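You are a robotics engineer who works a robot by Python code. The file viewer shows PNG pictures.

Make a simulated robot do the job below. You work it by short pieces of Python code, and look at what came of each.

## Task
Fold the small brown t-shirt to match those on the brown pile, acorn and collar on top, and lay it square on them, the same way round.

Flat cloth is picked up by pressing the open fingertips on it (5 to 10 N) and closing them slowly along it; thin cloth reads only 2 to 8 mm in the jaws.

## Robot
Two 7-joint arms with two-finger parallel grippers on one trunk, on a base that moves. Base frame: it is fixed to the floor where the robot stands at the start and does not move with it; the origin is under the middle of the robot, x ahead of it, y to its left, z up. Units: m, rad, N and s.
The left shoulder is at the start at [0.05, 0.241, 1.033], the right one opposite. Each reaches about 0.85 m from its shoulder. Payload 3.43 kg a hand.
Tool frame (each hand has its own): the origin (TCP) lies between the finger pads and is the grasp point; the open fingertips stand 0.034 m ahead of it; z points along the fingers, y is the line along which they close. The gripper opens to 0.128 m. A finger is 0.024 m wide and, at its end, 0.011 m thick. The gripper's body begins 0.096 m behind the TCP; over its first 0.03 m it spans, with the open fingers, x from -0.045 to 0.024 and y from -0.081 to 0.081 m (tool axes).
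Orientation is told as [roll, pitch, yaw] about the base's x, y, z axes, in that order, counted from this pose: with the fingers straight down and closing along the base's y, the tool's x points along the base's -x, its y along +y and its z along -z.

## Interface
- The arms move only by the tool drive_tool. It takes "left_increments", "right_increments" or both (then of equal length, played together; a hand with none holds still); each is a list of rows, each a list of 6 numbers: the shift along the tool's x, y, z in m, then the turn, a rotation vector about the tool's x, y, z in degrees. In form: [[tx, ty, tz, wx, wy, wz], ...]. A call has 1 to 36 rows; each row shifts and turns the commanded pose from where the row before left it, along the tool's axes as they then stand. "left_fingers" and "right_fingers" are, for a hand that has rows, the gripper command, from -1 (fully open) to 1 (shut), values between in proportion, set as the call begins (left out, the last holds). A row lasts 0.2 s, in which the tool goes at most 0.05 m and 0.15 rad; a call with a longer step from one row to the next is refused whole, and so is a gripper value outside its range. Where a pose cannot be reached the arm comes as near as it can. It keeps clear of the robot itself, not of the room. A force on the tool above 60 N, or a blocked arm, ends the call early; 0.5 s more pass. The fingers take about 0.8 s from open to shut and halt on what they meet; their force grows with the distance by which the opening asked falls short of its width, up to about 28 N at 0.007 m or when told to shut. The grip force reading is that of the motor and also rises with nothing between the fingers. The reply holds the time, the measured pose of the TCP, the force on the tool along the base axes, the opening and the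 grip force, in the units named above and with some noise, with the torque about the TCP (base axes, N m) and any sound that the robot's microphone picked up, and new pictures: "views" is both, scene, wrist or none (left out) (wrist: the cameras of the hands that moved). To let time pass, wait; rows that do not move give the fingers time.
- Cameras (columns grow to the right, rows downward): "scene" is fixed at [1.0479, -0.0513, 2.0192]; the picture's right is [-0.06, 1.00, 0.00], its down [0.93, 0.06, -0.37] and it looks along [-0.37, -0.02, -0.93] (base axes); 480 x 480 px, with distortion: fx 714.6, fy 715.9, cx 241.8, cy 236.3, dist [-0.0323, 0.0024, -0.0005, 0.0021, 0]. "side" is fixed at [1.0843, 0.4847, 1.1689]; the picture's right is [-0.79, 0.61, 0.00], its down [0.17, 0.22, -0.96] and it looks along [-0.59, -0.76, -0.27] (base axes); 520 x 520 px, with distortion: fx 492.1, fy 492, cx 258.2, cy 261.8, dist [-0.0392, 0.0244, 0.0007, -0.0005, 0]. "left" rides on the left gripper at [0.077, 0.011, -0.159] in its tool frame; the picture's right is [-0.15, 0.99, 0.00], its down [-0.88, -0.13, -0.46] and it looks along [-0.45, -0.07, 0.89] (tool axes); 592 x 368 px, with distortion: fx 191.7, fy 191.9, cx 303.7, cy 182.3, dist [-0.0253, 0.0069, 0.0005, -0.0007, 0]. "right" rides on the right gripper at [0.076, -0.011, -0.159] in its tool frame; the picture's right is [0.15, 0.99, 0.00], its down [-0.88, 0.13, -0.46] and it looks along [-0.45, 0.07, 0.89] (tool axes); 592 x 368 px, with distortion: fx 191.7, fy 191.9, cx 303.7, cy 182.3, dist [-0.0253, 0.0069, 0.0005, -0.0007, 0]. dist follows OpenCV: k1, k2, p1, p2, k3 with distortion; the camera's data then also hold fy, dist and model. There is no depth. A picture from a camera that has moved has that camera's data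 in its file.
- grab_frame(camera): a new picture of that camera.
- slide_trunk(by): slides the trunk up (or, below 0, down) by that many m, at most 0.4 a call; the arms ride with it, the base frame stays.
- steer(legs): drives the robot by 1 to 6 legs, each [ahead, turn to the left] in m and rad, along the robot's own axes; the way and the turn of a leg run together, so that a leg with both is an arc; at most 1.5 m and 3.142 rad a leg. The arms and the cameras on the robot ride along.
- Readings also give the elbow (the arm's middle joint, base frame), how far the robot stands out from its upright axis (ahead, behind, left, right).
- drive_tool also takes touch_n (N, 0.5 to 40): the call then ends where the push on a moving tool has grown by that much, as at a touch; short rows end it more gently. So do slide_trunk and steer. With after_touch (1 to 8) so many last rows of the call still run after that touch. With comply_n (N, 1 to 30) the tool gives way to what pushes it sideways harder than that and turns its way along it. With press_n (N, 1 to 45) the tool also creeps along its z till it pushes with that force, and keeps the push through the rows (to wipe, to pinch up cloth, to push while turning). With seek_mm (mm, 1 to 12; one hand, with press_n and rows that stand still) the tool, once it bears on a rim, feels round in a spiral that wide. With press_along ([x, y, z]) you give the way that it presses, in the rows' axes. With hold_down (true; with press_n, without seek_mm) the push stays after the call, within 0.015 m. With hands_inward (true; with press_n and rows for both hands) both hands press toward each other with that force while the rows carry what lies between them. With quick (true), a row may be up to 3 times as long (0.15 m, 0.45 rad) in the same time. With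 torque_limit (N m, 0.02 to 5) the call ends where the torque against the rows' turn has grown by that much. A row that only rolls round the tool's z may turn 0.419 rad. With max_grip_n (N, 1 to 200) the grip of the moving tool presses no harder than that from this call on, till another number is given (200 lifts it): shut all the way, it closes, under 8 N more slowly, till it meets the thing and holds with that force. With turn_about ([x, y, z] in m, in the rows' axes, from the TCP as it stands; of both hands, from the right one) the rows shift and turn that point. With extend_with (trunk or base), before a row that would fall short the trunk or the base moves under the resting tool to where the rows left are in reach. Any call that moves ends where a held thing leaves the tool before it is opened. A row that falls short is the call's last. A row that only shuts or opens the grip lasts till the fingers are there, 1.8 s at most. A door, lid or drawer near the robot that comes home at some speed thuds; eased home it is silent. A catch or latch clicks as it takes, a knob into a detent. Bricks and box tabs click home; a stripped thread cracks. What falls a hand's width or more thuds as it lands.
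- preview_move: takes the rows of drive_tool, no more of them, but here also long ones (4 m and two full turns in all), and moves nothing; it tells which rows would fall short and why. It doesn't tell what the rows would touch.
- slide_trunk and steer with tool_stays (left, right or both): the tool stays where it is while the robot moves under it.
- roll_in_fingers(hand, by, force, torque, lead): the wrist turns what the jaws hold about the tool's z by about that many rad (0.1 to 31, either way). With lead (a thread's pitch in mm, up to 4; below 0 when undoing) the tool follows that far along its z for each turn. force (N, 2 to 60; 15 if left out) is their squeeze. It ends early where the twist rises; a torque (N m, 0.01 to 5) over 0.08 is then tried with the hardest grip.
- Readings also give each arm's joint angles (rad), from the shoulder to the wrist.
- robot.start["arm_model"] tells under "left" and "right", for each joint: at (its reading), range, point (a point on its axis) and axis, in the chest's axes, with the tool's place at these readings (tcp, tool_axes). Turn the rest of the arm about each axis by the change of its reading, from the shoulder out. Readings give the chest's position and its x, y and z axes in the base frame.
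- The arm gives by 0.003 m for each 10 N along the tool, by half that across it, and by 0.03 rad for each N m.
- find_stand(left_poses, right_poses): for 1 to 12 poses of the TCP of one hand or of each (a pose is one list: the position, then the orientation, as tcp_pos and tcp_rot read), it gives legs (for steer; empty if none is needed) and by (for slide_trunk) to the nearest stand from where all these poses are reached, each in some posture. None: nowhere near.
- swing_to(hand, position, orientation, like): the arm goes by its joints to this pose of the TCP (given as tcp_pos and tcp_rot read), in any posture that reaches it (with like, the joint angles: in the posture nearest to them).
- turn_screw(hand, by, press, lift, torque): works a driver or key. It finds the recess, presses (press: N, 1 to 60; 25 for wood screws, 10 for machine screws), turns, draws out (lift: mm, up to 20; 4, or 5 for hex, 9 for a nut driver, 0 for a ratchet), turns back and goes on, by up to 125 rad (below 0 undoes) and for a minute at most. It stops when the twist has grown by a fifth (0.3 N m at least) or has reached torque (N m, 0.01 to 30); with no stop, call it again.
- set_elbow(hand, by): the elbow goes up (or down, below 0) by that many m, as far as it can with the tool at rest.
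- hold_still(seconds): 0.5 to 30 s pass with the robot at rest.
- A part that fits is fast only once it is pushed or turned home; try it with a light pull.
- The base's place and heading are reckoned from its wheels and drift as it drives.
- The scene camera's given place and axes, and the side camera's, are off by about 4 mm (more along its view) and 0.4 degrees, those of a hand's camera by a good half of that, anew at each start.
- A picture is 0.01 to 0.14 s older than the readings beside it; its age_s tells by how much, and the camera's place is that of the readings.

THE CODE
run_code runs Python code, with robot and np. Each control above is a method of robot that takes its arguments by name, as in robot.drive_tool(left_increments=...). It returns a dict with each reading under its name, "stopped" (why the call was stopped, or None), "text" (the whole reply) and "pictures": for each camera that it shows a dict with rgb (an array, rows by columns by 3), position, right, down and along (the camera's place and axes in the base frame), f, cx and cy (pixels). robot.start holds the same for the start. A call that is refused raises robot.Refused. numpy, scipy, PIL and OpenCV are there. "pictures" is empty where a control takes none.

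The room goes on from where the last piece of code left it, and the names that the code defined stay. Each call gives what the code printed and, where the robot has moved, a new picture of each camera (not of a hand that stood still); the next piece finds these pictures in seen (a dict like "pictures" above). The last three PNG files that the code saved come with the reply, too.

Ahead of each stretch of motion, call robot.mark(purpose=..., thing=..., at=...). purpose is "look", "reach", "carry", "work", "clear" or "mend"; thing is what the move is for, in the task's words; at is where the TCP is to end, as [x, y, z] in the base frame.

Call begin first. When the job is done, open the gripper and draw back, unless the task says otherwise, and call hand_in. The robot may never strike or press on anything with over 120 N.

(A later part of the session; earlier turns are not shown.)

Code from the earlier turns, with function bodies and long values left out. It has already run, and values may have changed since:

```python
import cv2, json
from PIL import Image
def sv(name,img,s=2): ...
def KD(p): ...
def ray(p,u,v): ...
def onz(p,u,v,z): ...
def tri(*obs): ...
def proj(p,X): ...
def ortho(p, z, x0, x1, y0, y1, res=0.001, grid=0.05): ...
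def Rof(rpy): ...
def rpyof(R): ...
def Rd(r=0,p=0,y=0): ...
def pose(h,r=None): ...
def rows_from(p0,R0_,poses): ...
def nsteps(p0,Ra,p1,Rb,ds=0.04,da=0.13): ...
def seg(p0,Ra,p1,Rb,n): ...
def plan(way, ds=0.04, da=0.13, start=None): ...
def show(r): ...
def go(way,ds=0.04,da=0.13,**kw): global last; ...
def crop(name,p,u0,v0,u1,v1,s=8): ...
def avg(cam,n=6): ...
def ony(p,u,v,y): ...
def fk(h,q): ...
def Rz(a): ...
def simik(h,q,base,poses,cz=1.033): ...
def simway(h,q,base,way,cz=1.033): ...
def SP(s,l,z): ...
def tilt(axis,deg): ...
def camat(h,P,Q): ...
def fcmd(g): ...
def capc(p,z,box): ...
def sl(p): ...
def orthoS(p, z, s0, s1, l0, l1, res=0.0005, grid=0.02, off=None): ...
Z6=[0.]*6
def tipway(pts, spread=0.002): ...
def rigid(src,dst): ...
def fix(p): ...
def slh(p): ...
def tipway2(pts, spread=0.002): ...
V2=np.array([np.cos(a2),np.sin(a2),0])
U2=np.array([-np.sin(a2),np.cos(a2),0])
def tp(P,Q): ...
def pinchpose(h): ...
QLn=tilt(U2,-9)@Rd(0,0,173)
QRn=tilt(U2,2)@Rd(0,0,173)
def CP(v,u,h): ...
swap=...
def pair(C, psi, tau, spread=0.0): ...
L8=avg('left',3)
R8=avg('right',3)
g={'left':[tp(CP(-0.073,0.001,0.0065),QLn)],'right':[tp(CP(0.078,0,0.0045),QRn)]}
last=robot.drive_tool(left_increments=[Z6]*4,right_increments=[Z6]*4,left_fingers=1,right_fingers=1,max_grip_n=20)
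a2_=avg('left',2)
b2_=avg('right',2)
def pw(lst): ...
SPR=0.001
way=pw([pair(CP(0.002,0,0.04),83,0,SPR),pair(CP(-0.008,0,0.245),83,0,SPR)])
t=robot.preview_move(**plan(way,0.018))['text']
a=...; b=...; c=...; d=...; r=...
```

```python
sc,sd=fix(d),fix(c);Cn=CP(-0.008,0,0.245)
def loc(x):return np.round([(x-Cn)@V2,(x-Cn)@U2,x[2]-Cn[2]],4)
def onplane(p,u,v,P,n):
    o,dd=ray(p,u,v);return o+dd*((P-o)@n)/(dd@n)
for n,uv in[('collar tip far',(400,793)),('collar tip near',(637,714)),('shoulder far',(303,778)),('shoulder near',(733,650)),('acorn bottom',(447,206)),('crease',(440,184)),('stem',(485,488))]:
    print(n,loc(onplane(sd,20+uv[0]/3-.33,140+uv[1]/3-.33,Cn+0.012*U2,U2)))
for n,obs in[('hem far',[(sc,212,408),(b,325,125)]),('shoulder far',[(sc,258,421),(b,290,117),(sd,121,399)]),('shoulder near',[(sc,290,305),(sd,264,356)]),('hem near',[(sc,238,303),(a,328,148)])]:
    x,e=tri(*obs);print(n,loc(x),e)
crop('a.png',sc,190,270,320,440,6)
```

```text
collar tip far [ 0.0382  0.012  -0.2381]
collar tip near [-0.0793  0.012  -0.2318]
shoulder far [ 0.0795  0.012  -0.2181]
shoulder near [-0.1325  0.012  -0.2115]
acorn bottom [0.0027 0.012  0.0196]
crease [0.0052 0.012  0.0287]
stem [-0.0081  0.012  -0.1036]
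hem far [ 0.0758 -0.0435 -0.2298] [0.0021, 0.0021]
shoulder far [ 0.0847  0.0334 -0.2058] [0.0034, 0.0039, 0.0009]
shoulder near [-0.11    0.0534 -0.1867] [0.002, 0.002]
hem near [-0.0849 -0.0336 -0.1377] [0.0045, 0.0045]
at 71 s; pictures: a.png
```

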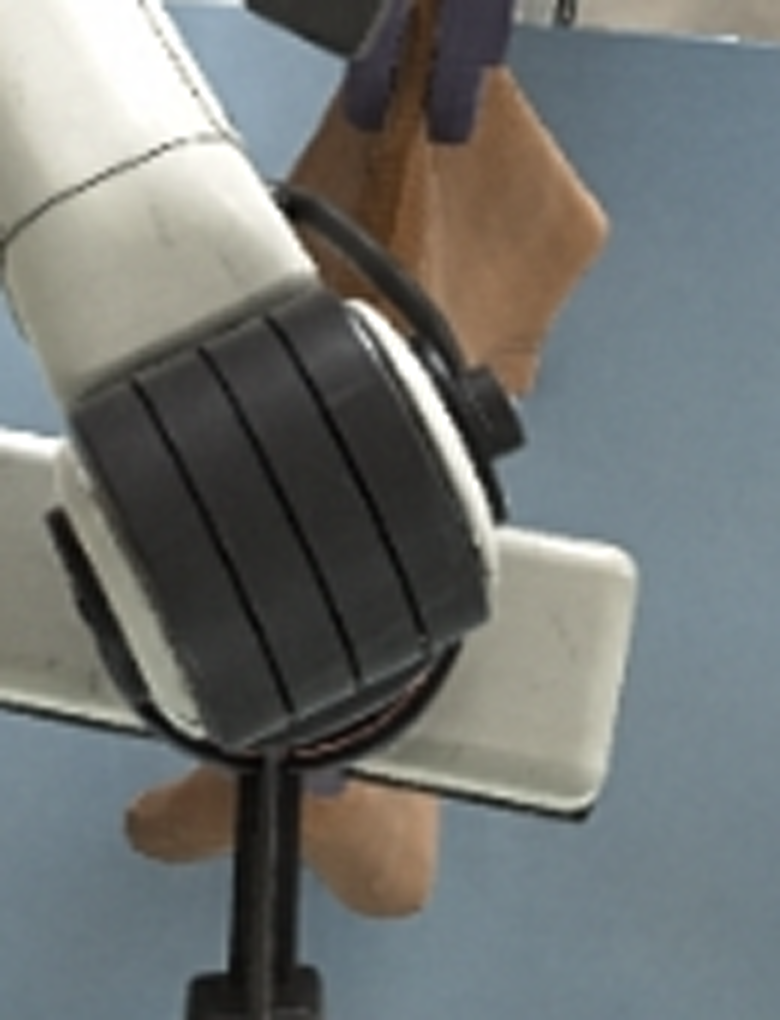

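```python
def legs_path(b,legs):
    x,y,h=b;out=[]
    for l,a in legs:
        for i in range(30):
            x+=l/30*np.cos(h+a/60);y+=l/30*np.sin(h+a/60);h+=a/30;out.append((x,y,h))
    return np.array(out)
base=(0.3978,0.1092,-0.1675)
from scipy.optimize import fsolve
goal=np.array([0.46,0.35,np.radians(4)])
def mk(v):return [[-0.20,0],[v[0],v[1]],[0.22,v[2]]]
v=fsolve(lambda v:legs_path(base,mk(v))[-1]-goal,[0.15,1.1,-0.9]);LEGS=mk(v);print(LEGS)
path=legs_path(base,LEGS)
body=np.array([[0.12,0.13],[0.12,-0.13],[0.06,0.2],[0.06,-0.2],[-0.05,0.2],[-0.05,-0.2]])
print('min gap to table',min((0.642+0.012*q[1]-q[0]) for x,y,h in path for q in (body@Rz(h)[:2,:2].T+[x,y])))
hold=pair(Rz(base[2])@[0.50,0,0]+[base[0],base[1],1.14],-9.6,30,SPR)
mid=pair([0.855,-0.02,1.10],40,12,SPR)
for h in('left','right'):
    q=simway(h,last[h+'_joint angles'],base,[mid[h],hold[h]])
    lay=[pair([1.24,0.432,1.07],0,60),pair([1.24,0.432,1.035],0,60),pair([1.12,0.432,0.97],0,50),pair([1.04,0.432,0.85],0,30)]
    simway(h,q,tuple(goal),[w[h] for w in lay])
print(robot.preview_move(**plan(pw([mid,hold]),0.02,0.09))['text'])
```

```text
[[-0.2, 0], [np.float64(0.14139385712429656), np.float64(1.5380476803092735)], [0.22, np.float64(-1.3007345102295007)]]
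min gap to table 0.055968221785870687
l [0.8  0.04 1.13] err 0.000 q [ 2.26  0.09 -1.36  1.29 -1.21  1.96  0.58] elb [0.72 0.31 1.23] min y 0.26
l [0.89 0.11 1.17] err 0.000 q [ 2.17  0.43 -1.25  1.47 -1.45  1.79 -0.49] elb [0.74 0.41 1.2 ] min y 0.32
l [1.21 0.51 1.09] err 0.000 q [ 1.81  0.37 -1.41  1.07 -2.    0.96 -0.92] elb [0.77 0.71 1.11] min y 0.71
l [1.21 0.51 1.05] err 0.000 q [ 1.76  0.4  -1.44  1.14 -2.06  0.92 -0.85] elb [0.77 0.72 1.09] min y 0.72
l [1.09 0.51 0.99] err 0.000 q [ 1.74  0.65 -1.46  1.67 -2.05  1.14 -0.58] elb [0.74 0.78 1.08] min y 0.74
l [1.02 0.51 0.88] err 0.000 q [ 1.64  0.69 -1.51  1.76 -1.86  1.25 -0.56] elb [0.73 0.79 1.05] min y 0.79
r [ 0.9  -0.08  1.13] err 0.000 q [ 2.35  0.25 -1.91  0.9  -0.82  1.75  1.36] elb [ 0.62 -0.23  1.24] min y -0.23
r [ 0.86 -0.05  1.17] err 0.000 q [ 2.72  0.29 -2.07  1.42 -0.91  1.4   2.49] elb [ 0.52 -0.23  1.3 ] min y -0.25
r [1.21 0.36 1.09] err 0.000 q [ 2.26 -0.05 -2.38  0.95 -1.44  0.75  2.71] elb [0.77 0.16 1.22] min y 0.06
r [1.21 0.36 1.05] err 0.000 q [ 2.25 -0.06 -2.44  1.03 -1.5   0.7   2.83] elb [0.77 0.16 1.21] min y 0.16
r [1.09 0.36 0.99] err 0.010 q [ 2.5  -0.06 -2.51  1.5  -1.34  0.66  3.  ] elb [0.72 0.16 1.27] min y 0.15
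r [1.02 0.36 0.88] err 0.006 q [ 2.41 -0.05 -2.51  1.63 -1.13  0.66  2.94] elb [0.74 0.16 1.25] min y 0.16
every row is in reach
at 71 s; pictures: scene, side
```

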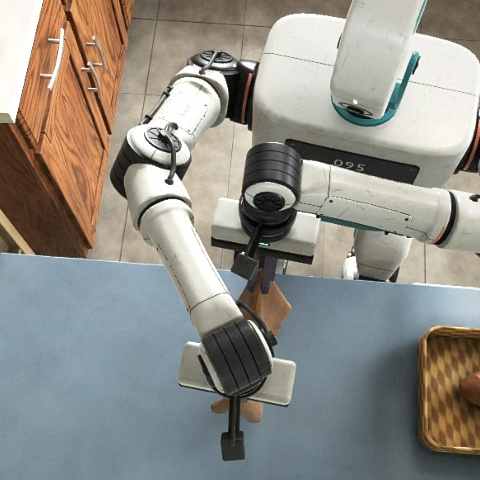

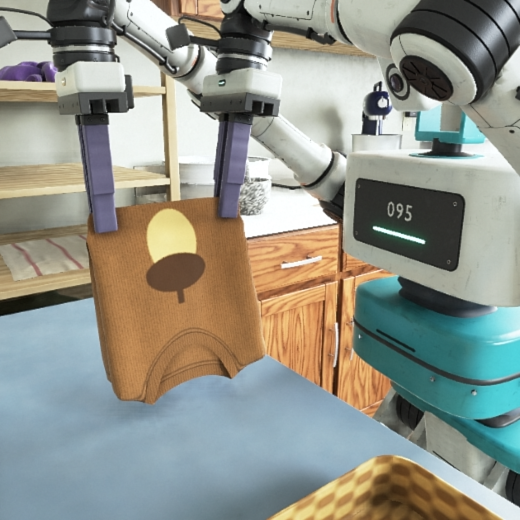

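```python
robot.mark(purpose='carry',thing='small brown t-shirt',at=[1.02,0.51,0.88])
r=go(pw([mid,hold]),0.02,0.08);print(r['left_joint angles'],r['right_joint angles']);print([l for l in r['text'].split('\n') if 'reach' in l or 'short' in l])
a=avg('left',2);b=avg('right',2);c=avg('side',2);d=avg('scene',2)
sv('a.png',d['rgb'],2);sv('c.png',c['rgb'],2)
```

```text
left [0.8867 0.1093 1.1691] [-30.5   7.7  75.7] F [-0.2, -1.4, 0.8] gap 0.0079 gf 19.0 elb [0.713, 0.422, 1.229]
right [ 0.8623 -0.0477  1.1689] [-29.8  -1.7  81.4] F [0.2, 0.4, -0.8] gap 0.0069 gf 18.3 elb [0.532, -0.234, 1.3]
t 75.8 stopped None base [0.3962, 0.1095, -0.17] chest [0.3979, 0.1092, 1.0328]
[2.316, 0.461, -1.461, 1.477, -1.311, 1.656, -0.515] [2.69, 0.304, -2.023, 1.408, -0.944, 1.424, 2.503]
[]
at 77 s; pictures: scene, right, left, side, a.png, c.png
```

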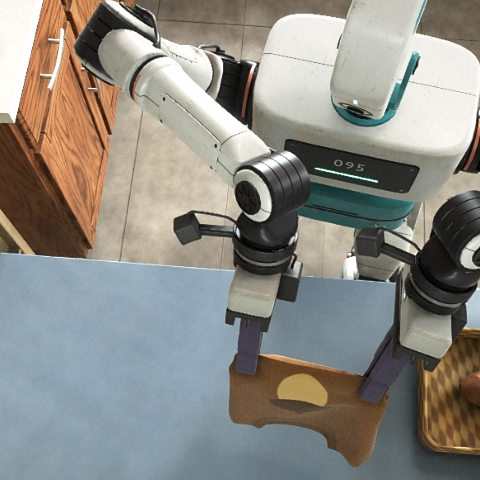

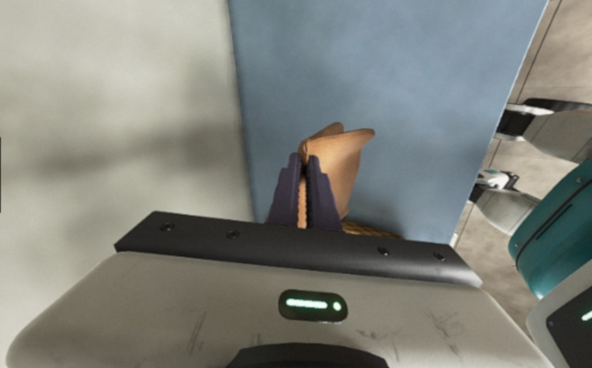

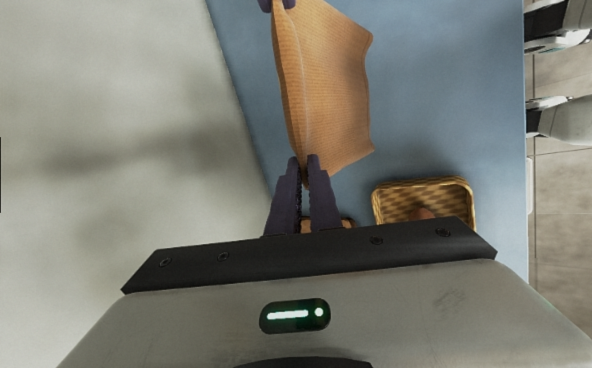

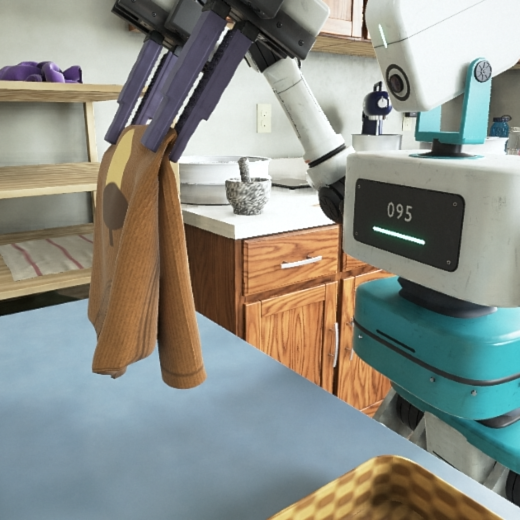

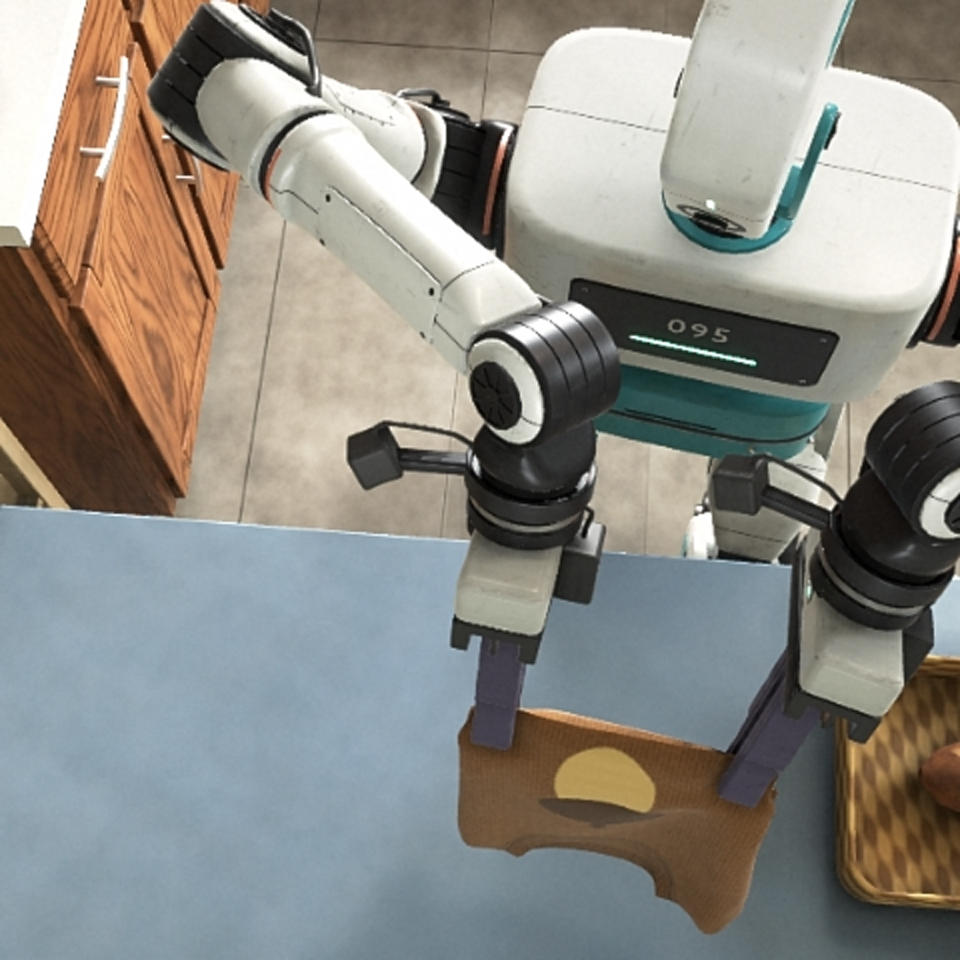

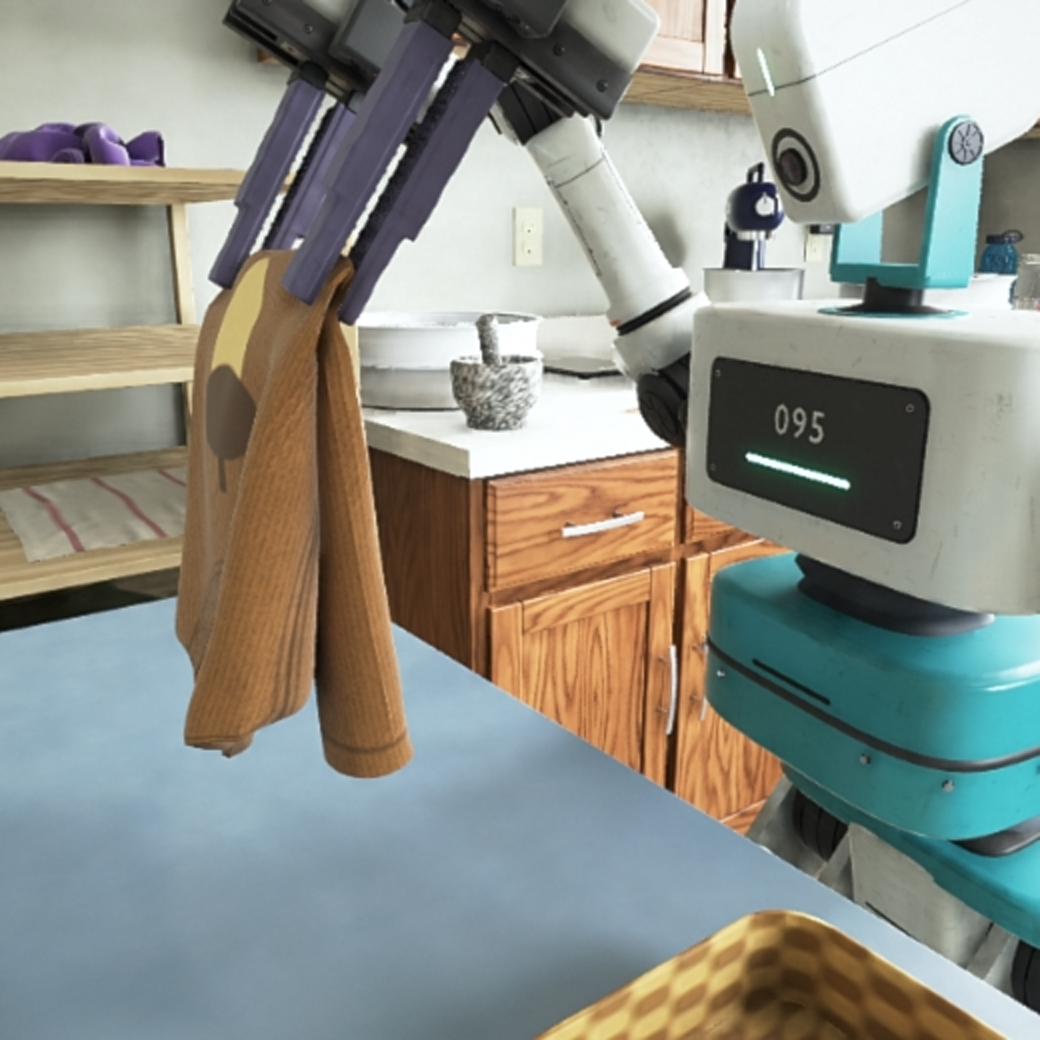

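```python
goal=np.array([0.455,0.345,np.radians(5)])
def mk(v):return [[-0.24,0],[float(v[0]),float(v[1])],[0.24,float(v[2])]]
v=fsolve(lambda v:legs_path(base,mk(v))[-1]-goal,[0.15,1.1,-0.9]);LEGS=mk(v);print(LEGS)
path=legs_path(base,LEGS)
print('min gap to table',min((0.642+0.012*q[1]-q[0]) for x,y,h in path for q in (body@Rz(h)[:2,:2].T+[x,y])))
last=robot.steer(legs=LEGS);show(last);print(last['text'].split('\n')[-6:])
L9=avg('left',4);R9=avg('right',4);c=avg('side',2);d=avg('scene',4)
sv('a.png',d['rgb'],2)
Image.fromarray(np.hstack([ortho(p,0.835,0.6,1.4,0.1,0.75,0.001,0.05) for p in(L9,R9)])).save('b.png')
```

```text
[[-0.24, 0], [0.13545782335142859, 1.3460542155480306], [0.24, -1.0912877529483143]]
min gap to table 0.058837830213169795
left [0.9274 0.4667 1.1695] [-30.6   7.7  89.4] F [0.2, -0.8, 1.0] gap 0.0076 gf 19.7 elb [0.684, 0.73, 1.228]
right [0.9412 0.3078 1.169 ] [-29.9  -1.9  94.9] F [0.6, 1.0, -0.7] gap 0.0066 gf 24.0 elb [0.665, 0.047, 1.3]
t 85.2 stopped None base [0.4552, 0.3499, 0.077] chest [0.4529, 0.3492, 1.0328]
['right_elbow: [0.665, 0.047, 1.3]', 'trunk travel left (down, up): [-0.204, 0.197]', 'robot x, y, heading: [0.4552, 0.3499, 0.077]', 'stands out: [0.51, 0.28, 0.43, 0.39]', 'chest position: [0.4529, 0.3492, 1.0328]', 'chest axes: [[0.9972, 0.0749, -0.0001], [-0.0749, 0.9972, 0.0002], [0.0002, -0.0002, 1.0]]']
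at 89 s; pictures: scene, right, left, side, a.png, b.png
```

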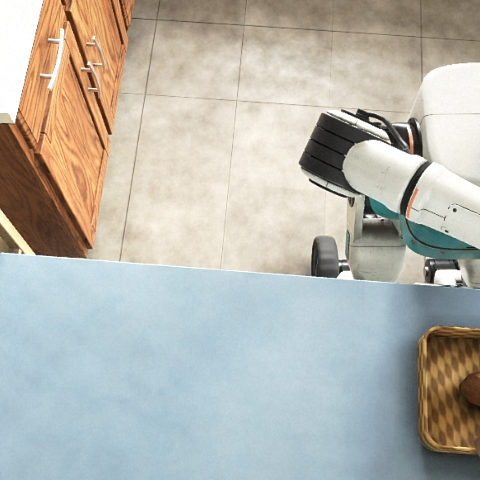

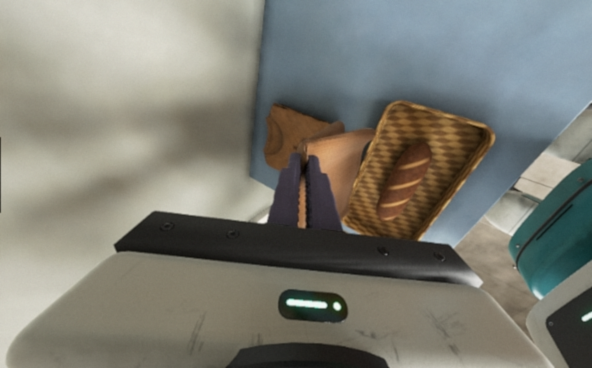

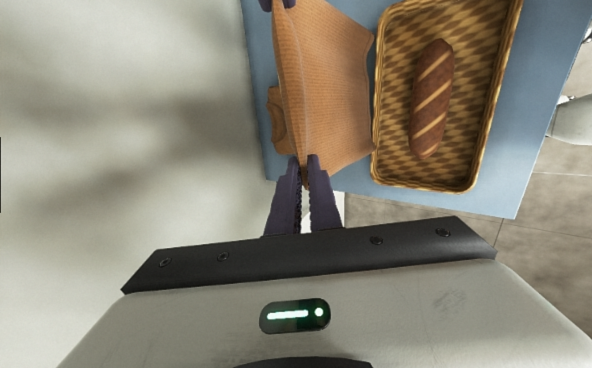

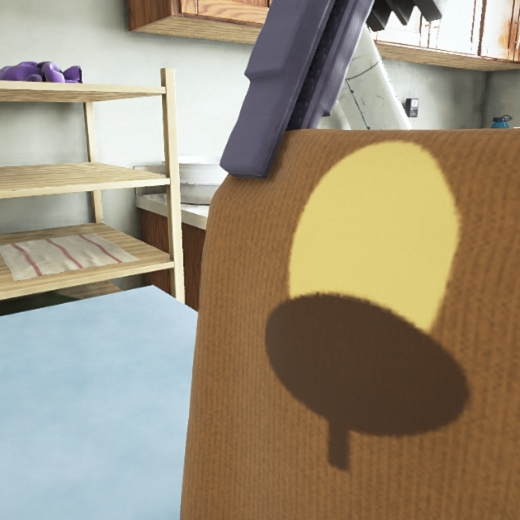

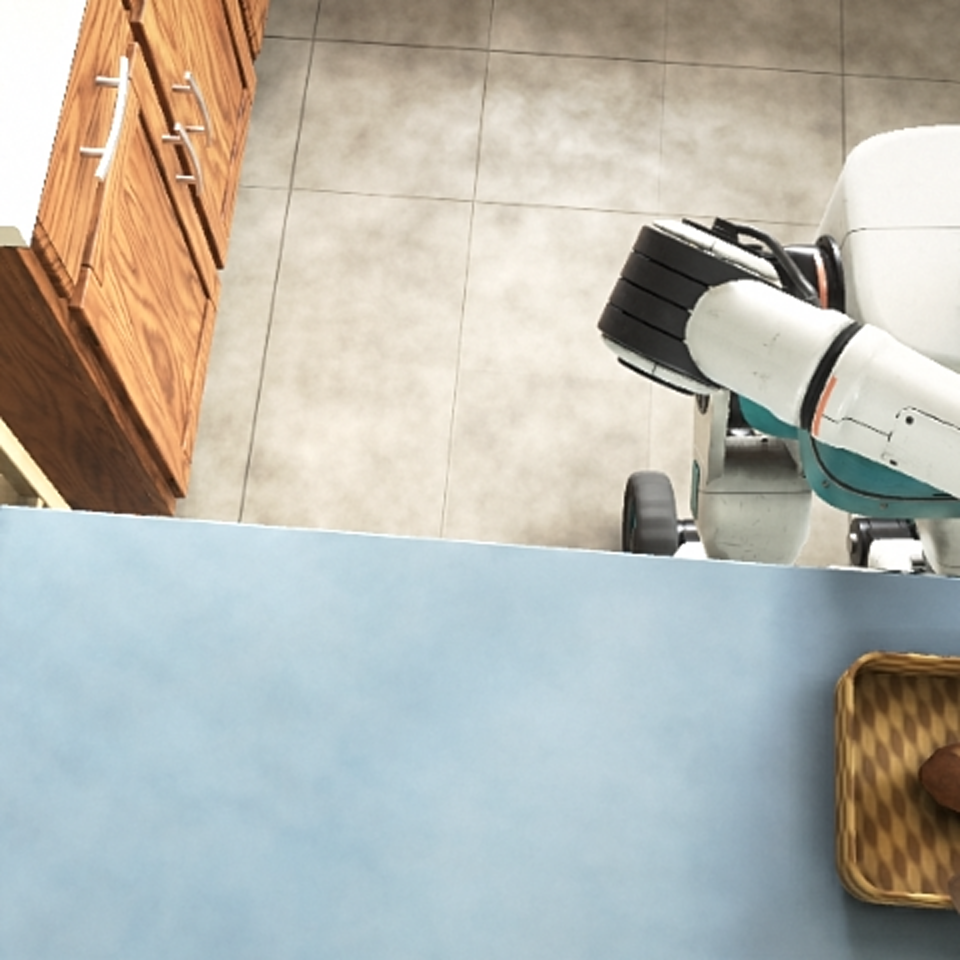

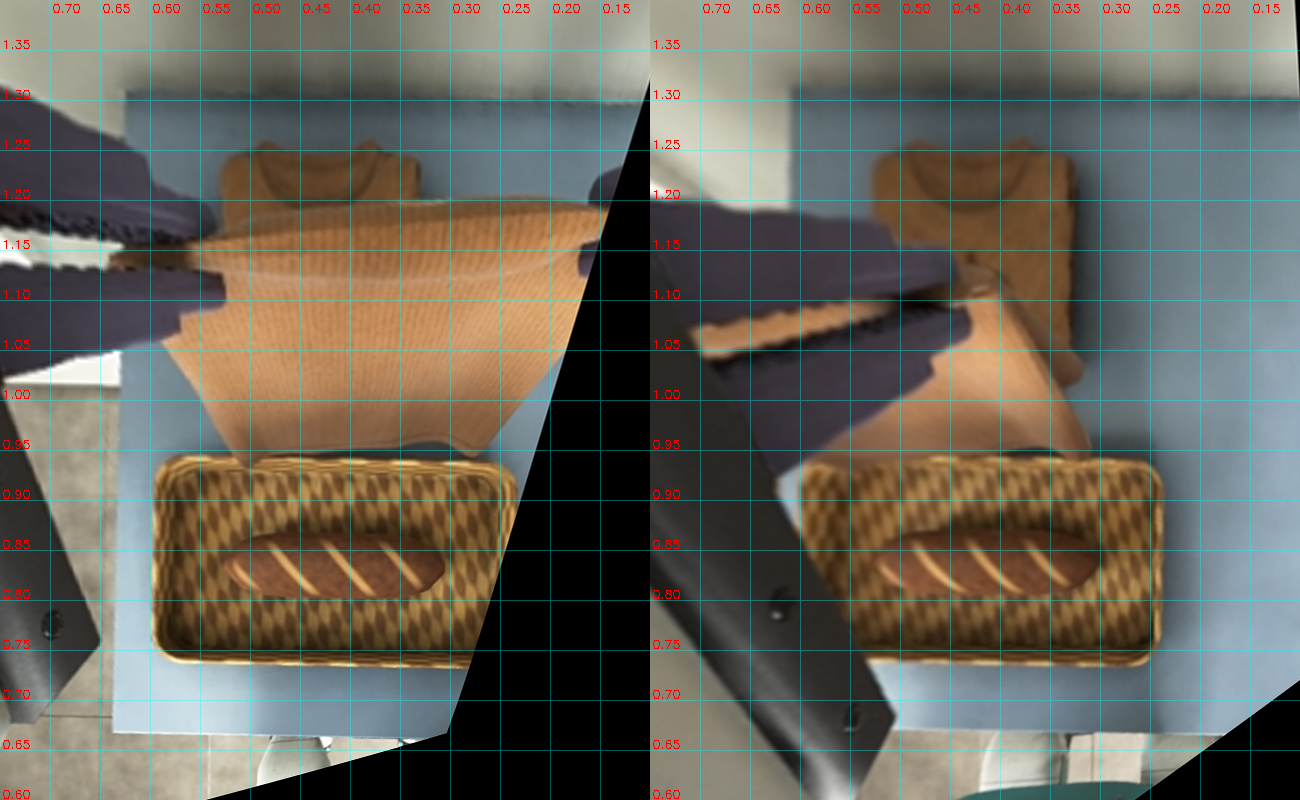

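```python
PY=0.429
def tipmid():
    return np.mean([pose(h)[0]+0.034*pose(h)[1][:,2] for h in('left','right')],0)
x,e=tri((L9,373,36),(R9,375,131));print('hem right corner',x-tipmid(),e)
way=pw([pair([1.10,0.42,1.12],1,45,SPR),pair([1.225,PY,1.08],0.3,58,SPR)])
rest=pw([pair([1.245,PY,1.045],0.3,60,SPR),pair([1.15,PY,0.99],0.3,52,SPR),pair([1.075,PY,0.90],0.3,40,SPR),pair([1.045,PY,0.85],0.3,30,SPR)])
t=robot.preview_move(**plan({h:way[h]+rest[h] for h in way},0.03))['text'];print(t)
if 'short' not in t:
    r=go(way,0.02,0.08);print(r['left_joint angles'],r['right_joint angles'])
    a=avg('left',3);b=avg('right',3)
    sv('a.png',a['rgb'],2.5);sv('b.png',b['rgb'],2.5)
```

```text
hem right corner [-0.02148817 -0.0883556  -0.22820508] [0.002, 0.002]
every row is in reach
left [1.1967 0.5109 1.0976] [-58.2   4.9  82.7] F [0.5, -2.0, 1.0] gap 0.0076 gf 18.6 elb [0.755, 0.703, 1.14]
right [1.1961 0.3518 1.0973] [-58.1  -1.1  92.1] F [-0.4, 1.4, -0.9] gap 0.0066 gf 24.5 elb [0.77, 0.143, 1.215]
t 92.7 stopped None base [0.4553, 0.35, 0.077] chest [0.4531, 0.3494, 1.0329]
[1.941, 0.354, -1.604, 1.038, -1.806, 0.92, -0.906] [2.239, 0.012, -2.232, 0.953, -1.506, 0.855, 2.648]
at 94 s; pictures: scene, right, left, side, a.png, b.png
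```

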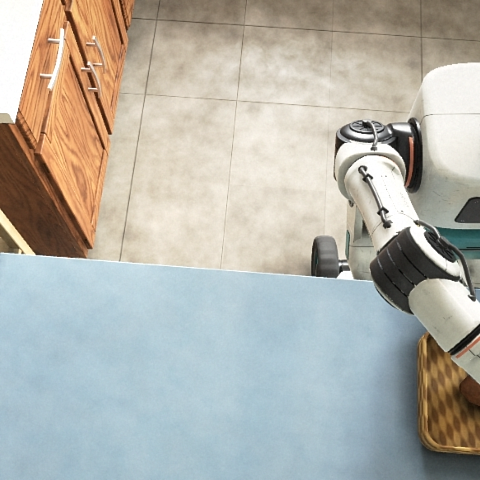

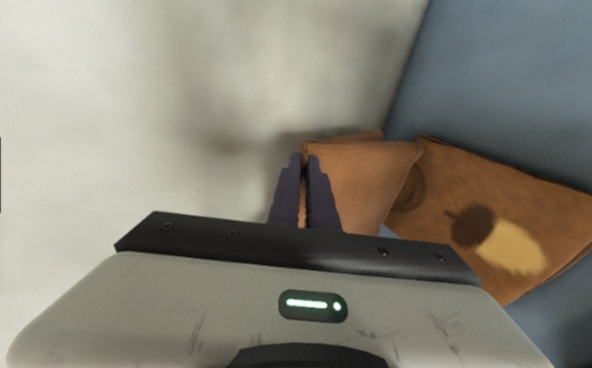

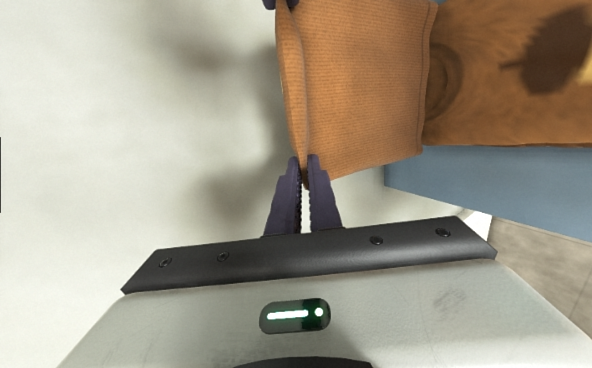

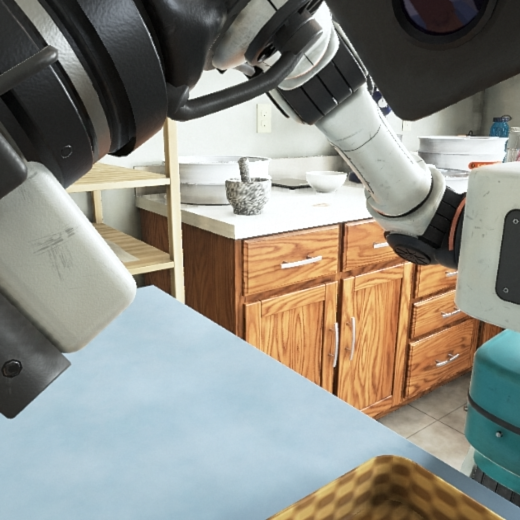

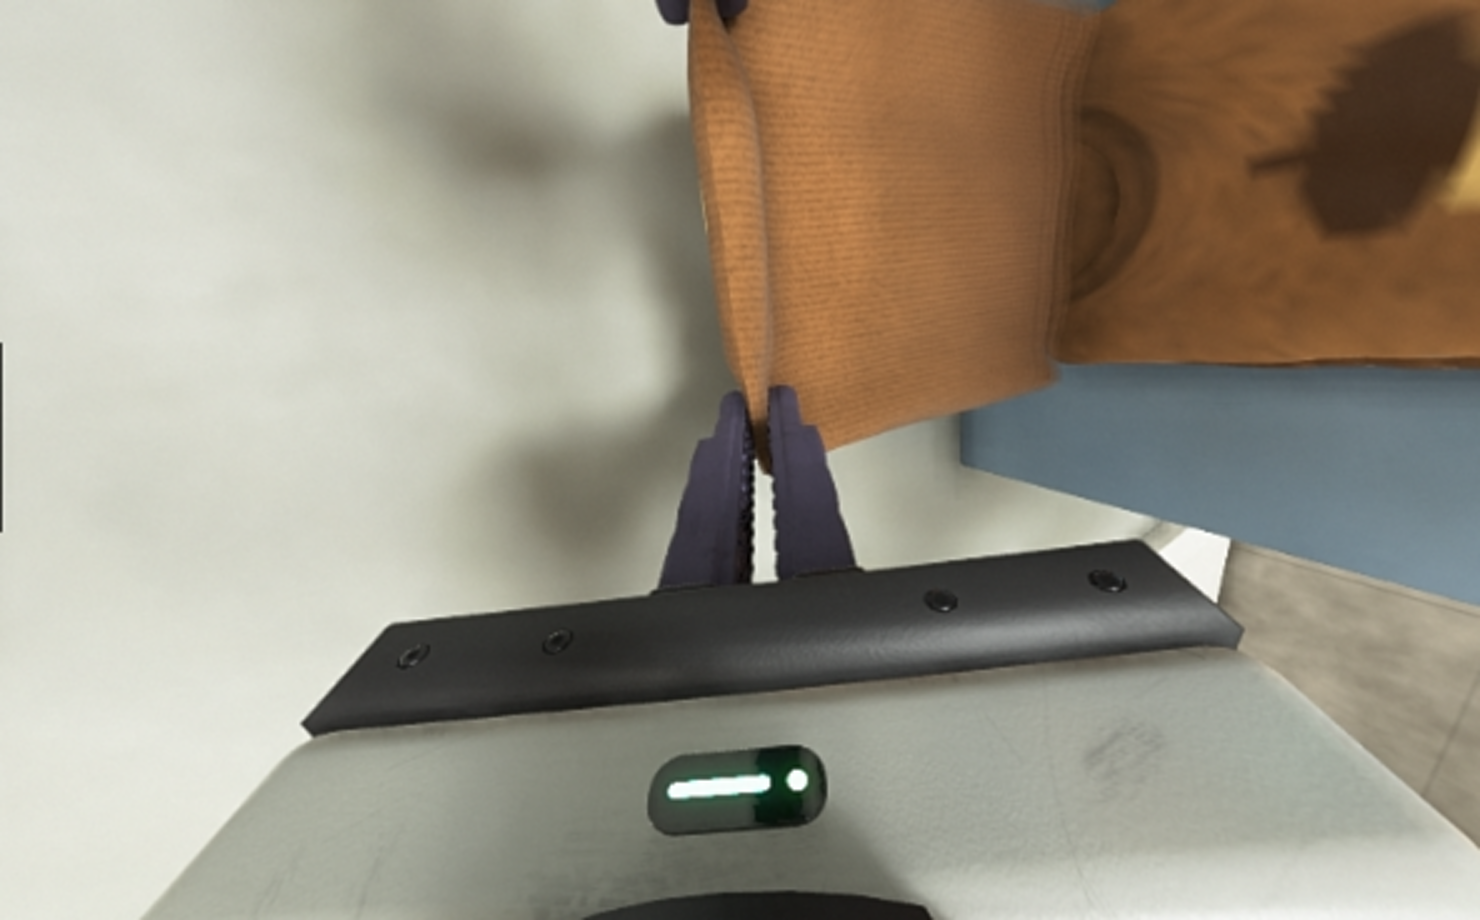

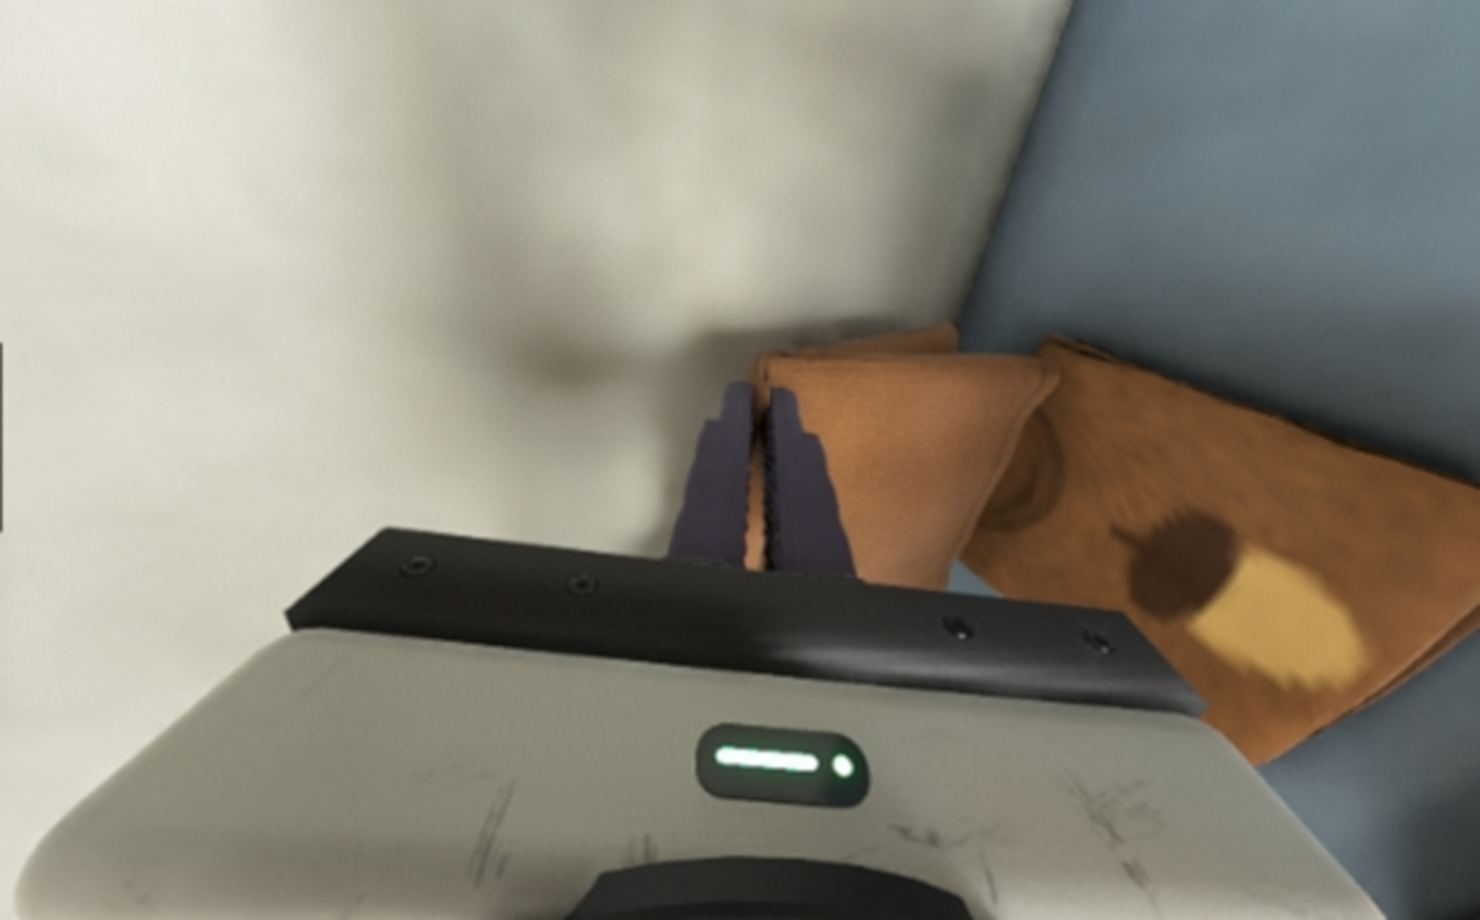

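```python
for i in range(4):robot.grab_frame(camera='left')
LA=avg('left',3);RA=avg('right',3)
Image.fromarray(np.hstack([ortho(p,0.835,0.98,1.36,0.27,0.6,0.0005,0.025) for p in(LA,RA)])).save('a.png')
crop('b.png',LA,360,0,500,190,6);crop('c.png',RA,340,110,480,260,6)
print('stem',tri((LA,500.5,65.5),(RA,445,210)))
```

```text
stem (array([1.14853007, 0.43053977, 0.82605853]), [0.002, 0.002])
at 94 s; pictures: a.png, b.png, c.png
```

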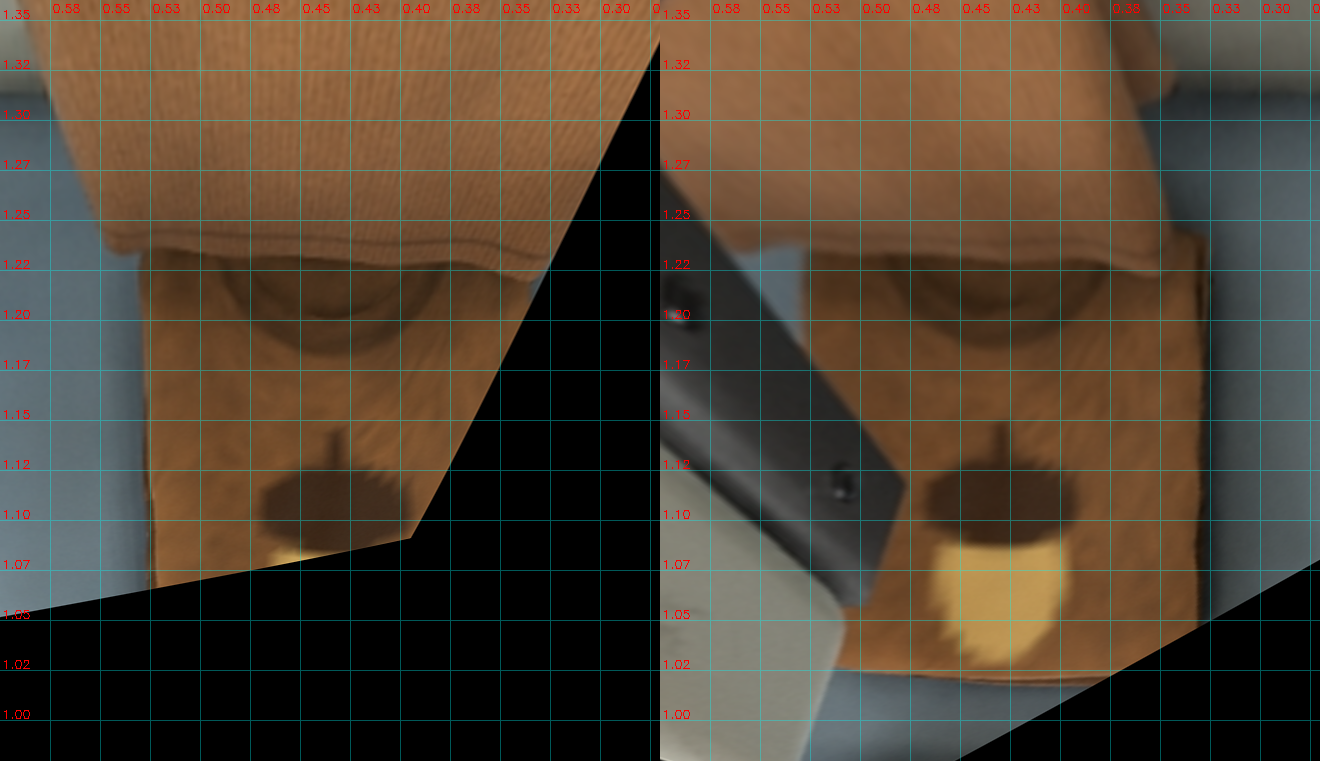

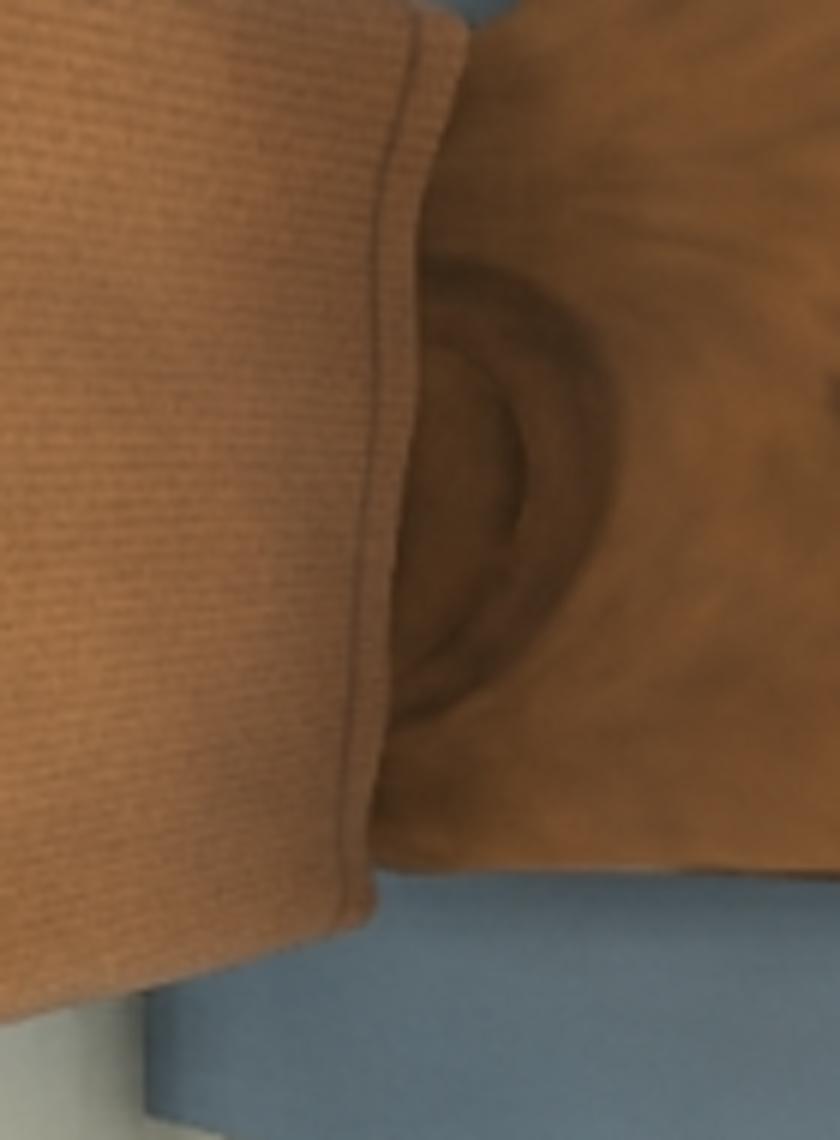

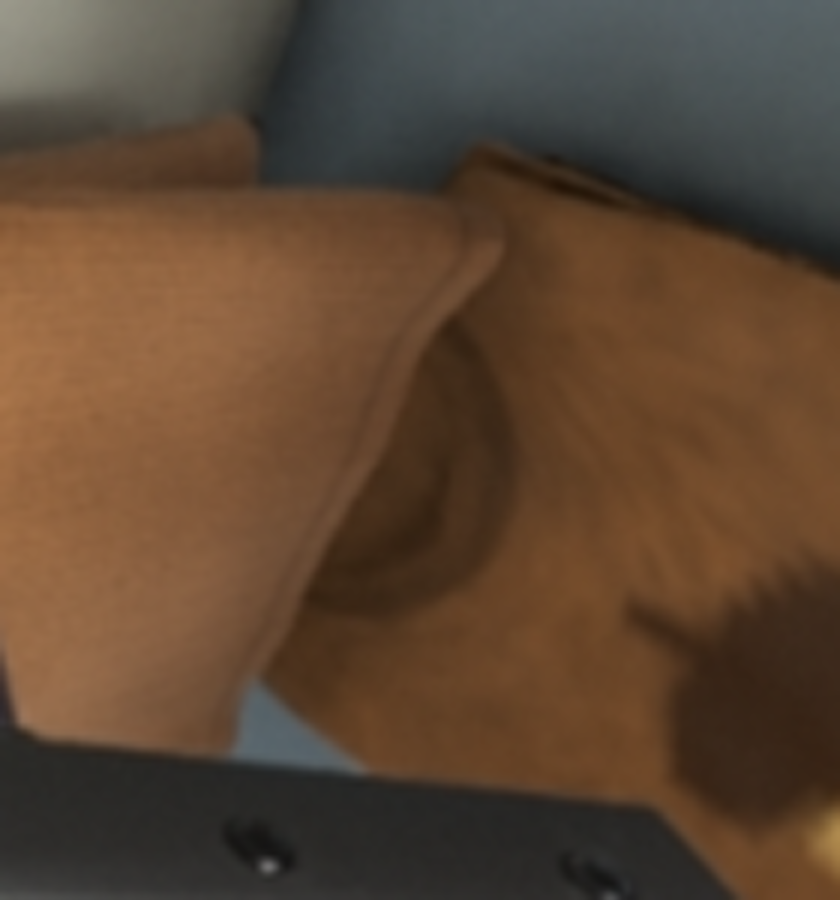

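```python
way=pw([pair([1.256,0.424,1.050],-1,61,SPR),pair([1.18,0.425,1.022],-1.5,58,SPR),pair([1.115,0.427,0.965],-2,53,SPR),pair([1.07,0.428,0.895],-2,48,SPR)])
end=pw([pair([1.044,0.428,0.851],-2,45,SPR)])
t=robot.preview_move(**plan({h:way[h]+end[h] for h in way},0.016))['text'];print(t)
if 'short' not in t:
    robot.mark(purpose='carry',thing='small brown t-shirt',at=end['left'][0][0].tolist())
    r=go(way,0.016,0.08);print(r['left_joint angles'],r['right_joint angles']);print([l for l in r['text'].split('\n') if 'reach' in l or 'short' in l])
    LB=avg('left',3);RB=avg('right',3)
    sv('a.png',LB['rgb'],2.5);sv('b.png',RB['rgb'],2.5)
    Image.fromarray(np.hstack([ortho(p,0.85,0.98,1.36,0.27,0.6,0.0005,0.025) for p in(LB,RB)])).save('c.png')
```

```text
every row is in reach
left [1.0476 0.5112 0.9171] [-48.6   5.8  81.3] F [0.8, -1.3, 2.1] gap 0.0076 gf 18.9 elb [0.708, 0.803, 1.087]
right [1.042  0.351  0.9191] [-48.1  -1.1  89.5] F [0.9, 2.2, 0.2] gap 0.0066 gf 24.3 elb [0.826, 0.055, 1.032]
t 99.0 stopped None base [0.4553, 0.35, 0.077] chest [0.4529, 0.3494, 1.0328]
[1.81, 0.73, -1.74, 1.871, -2.119, 0.976, -0.382] [1.56, 0.326, -1.421, 1.754, -2.393, 1.611, 3.007]
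[]
at 99 s; pictures: scene, right, left, side, a.png, b.png, c.png
```

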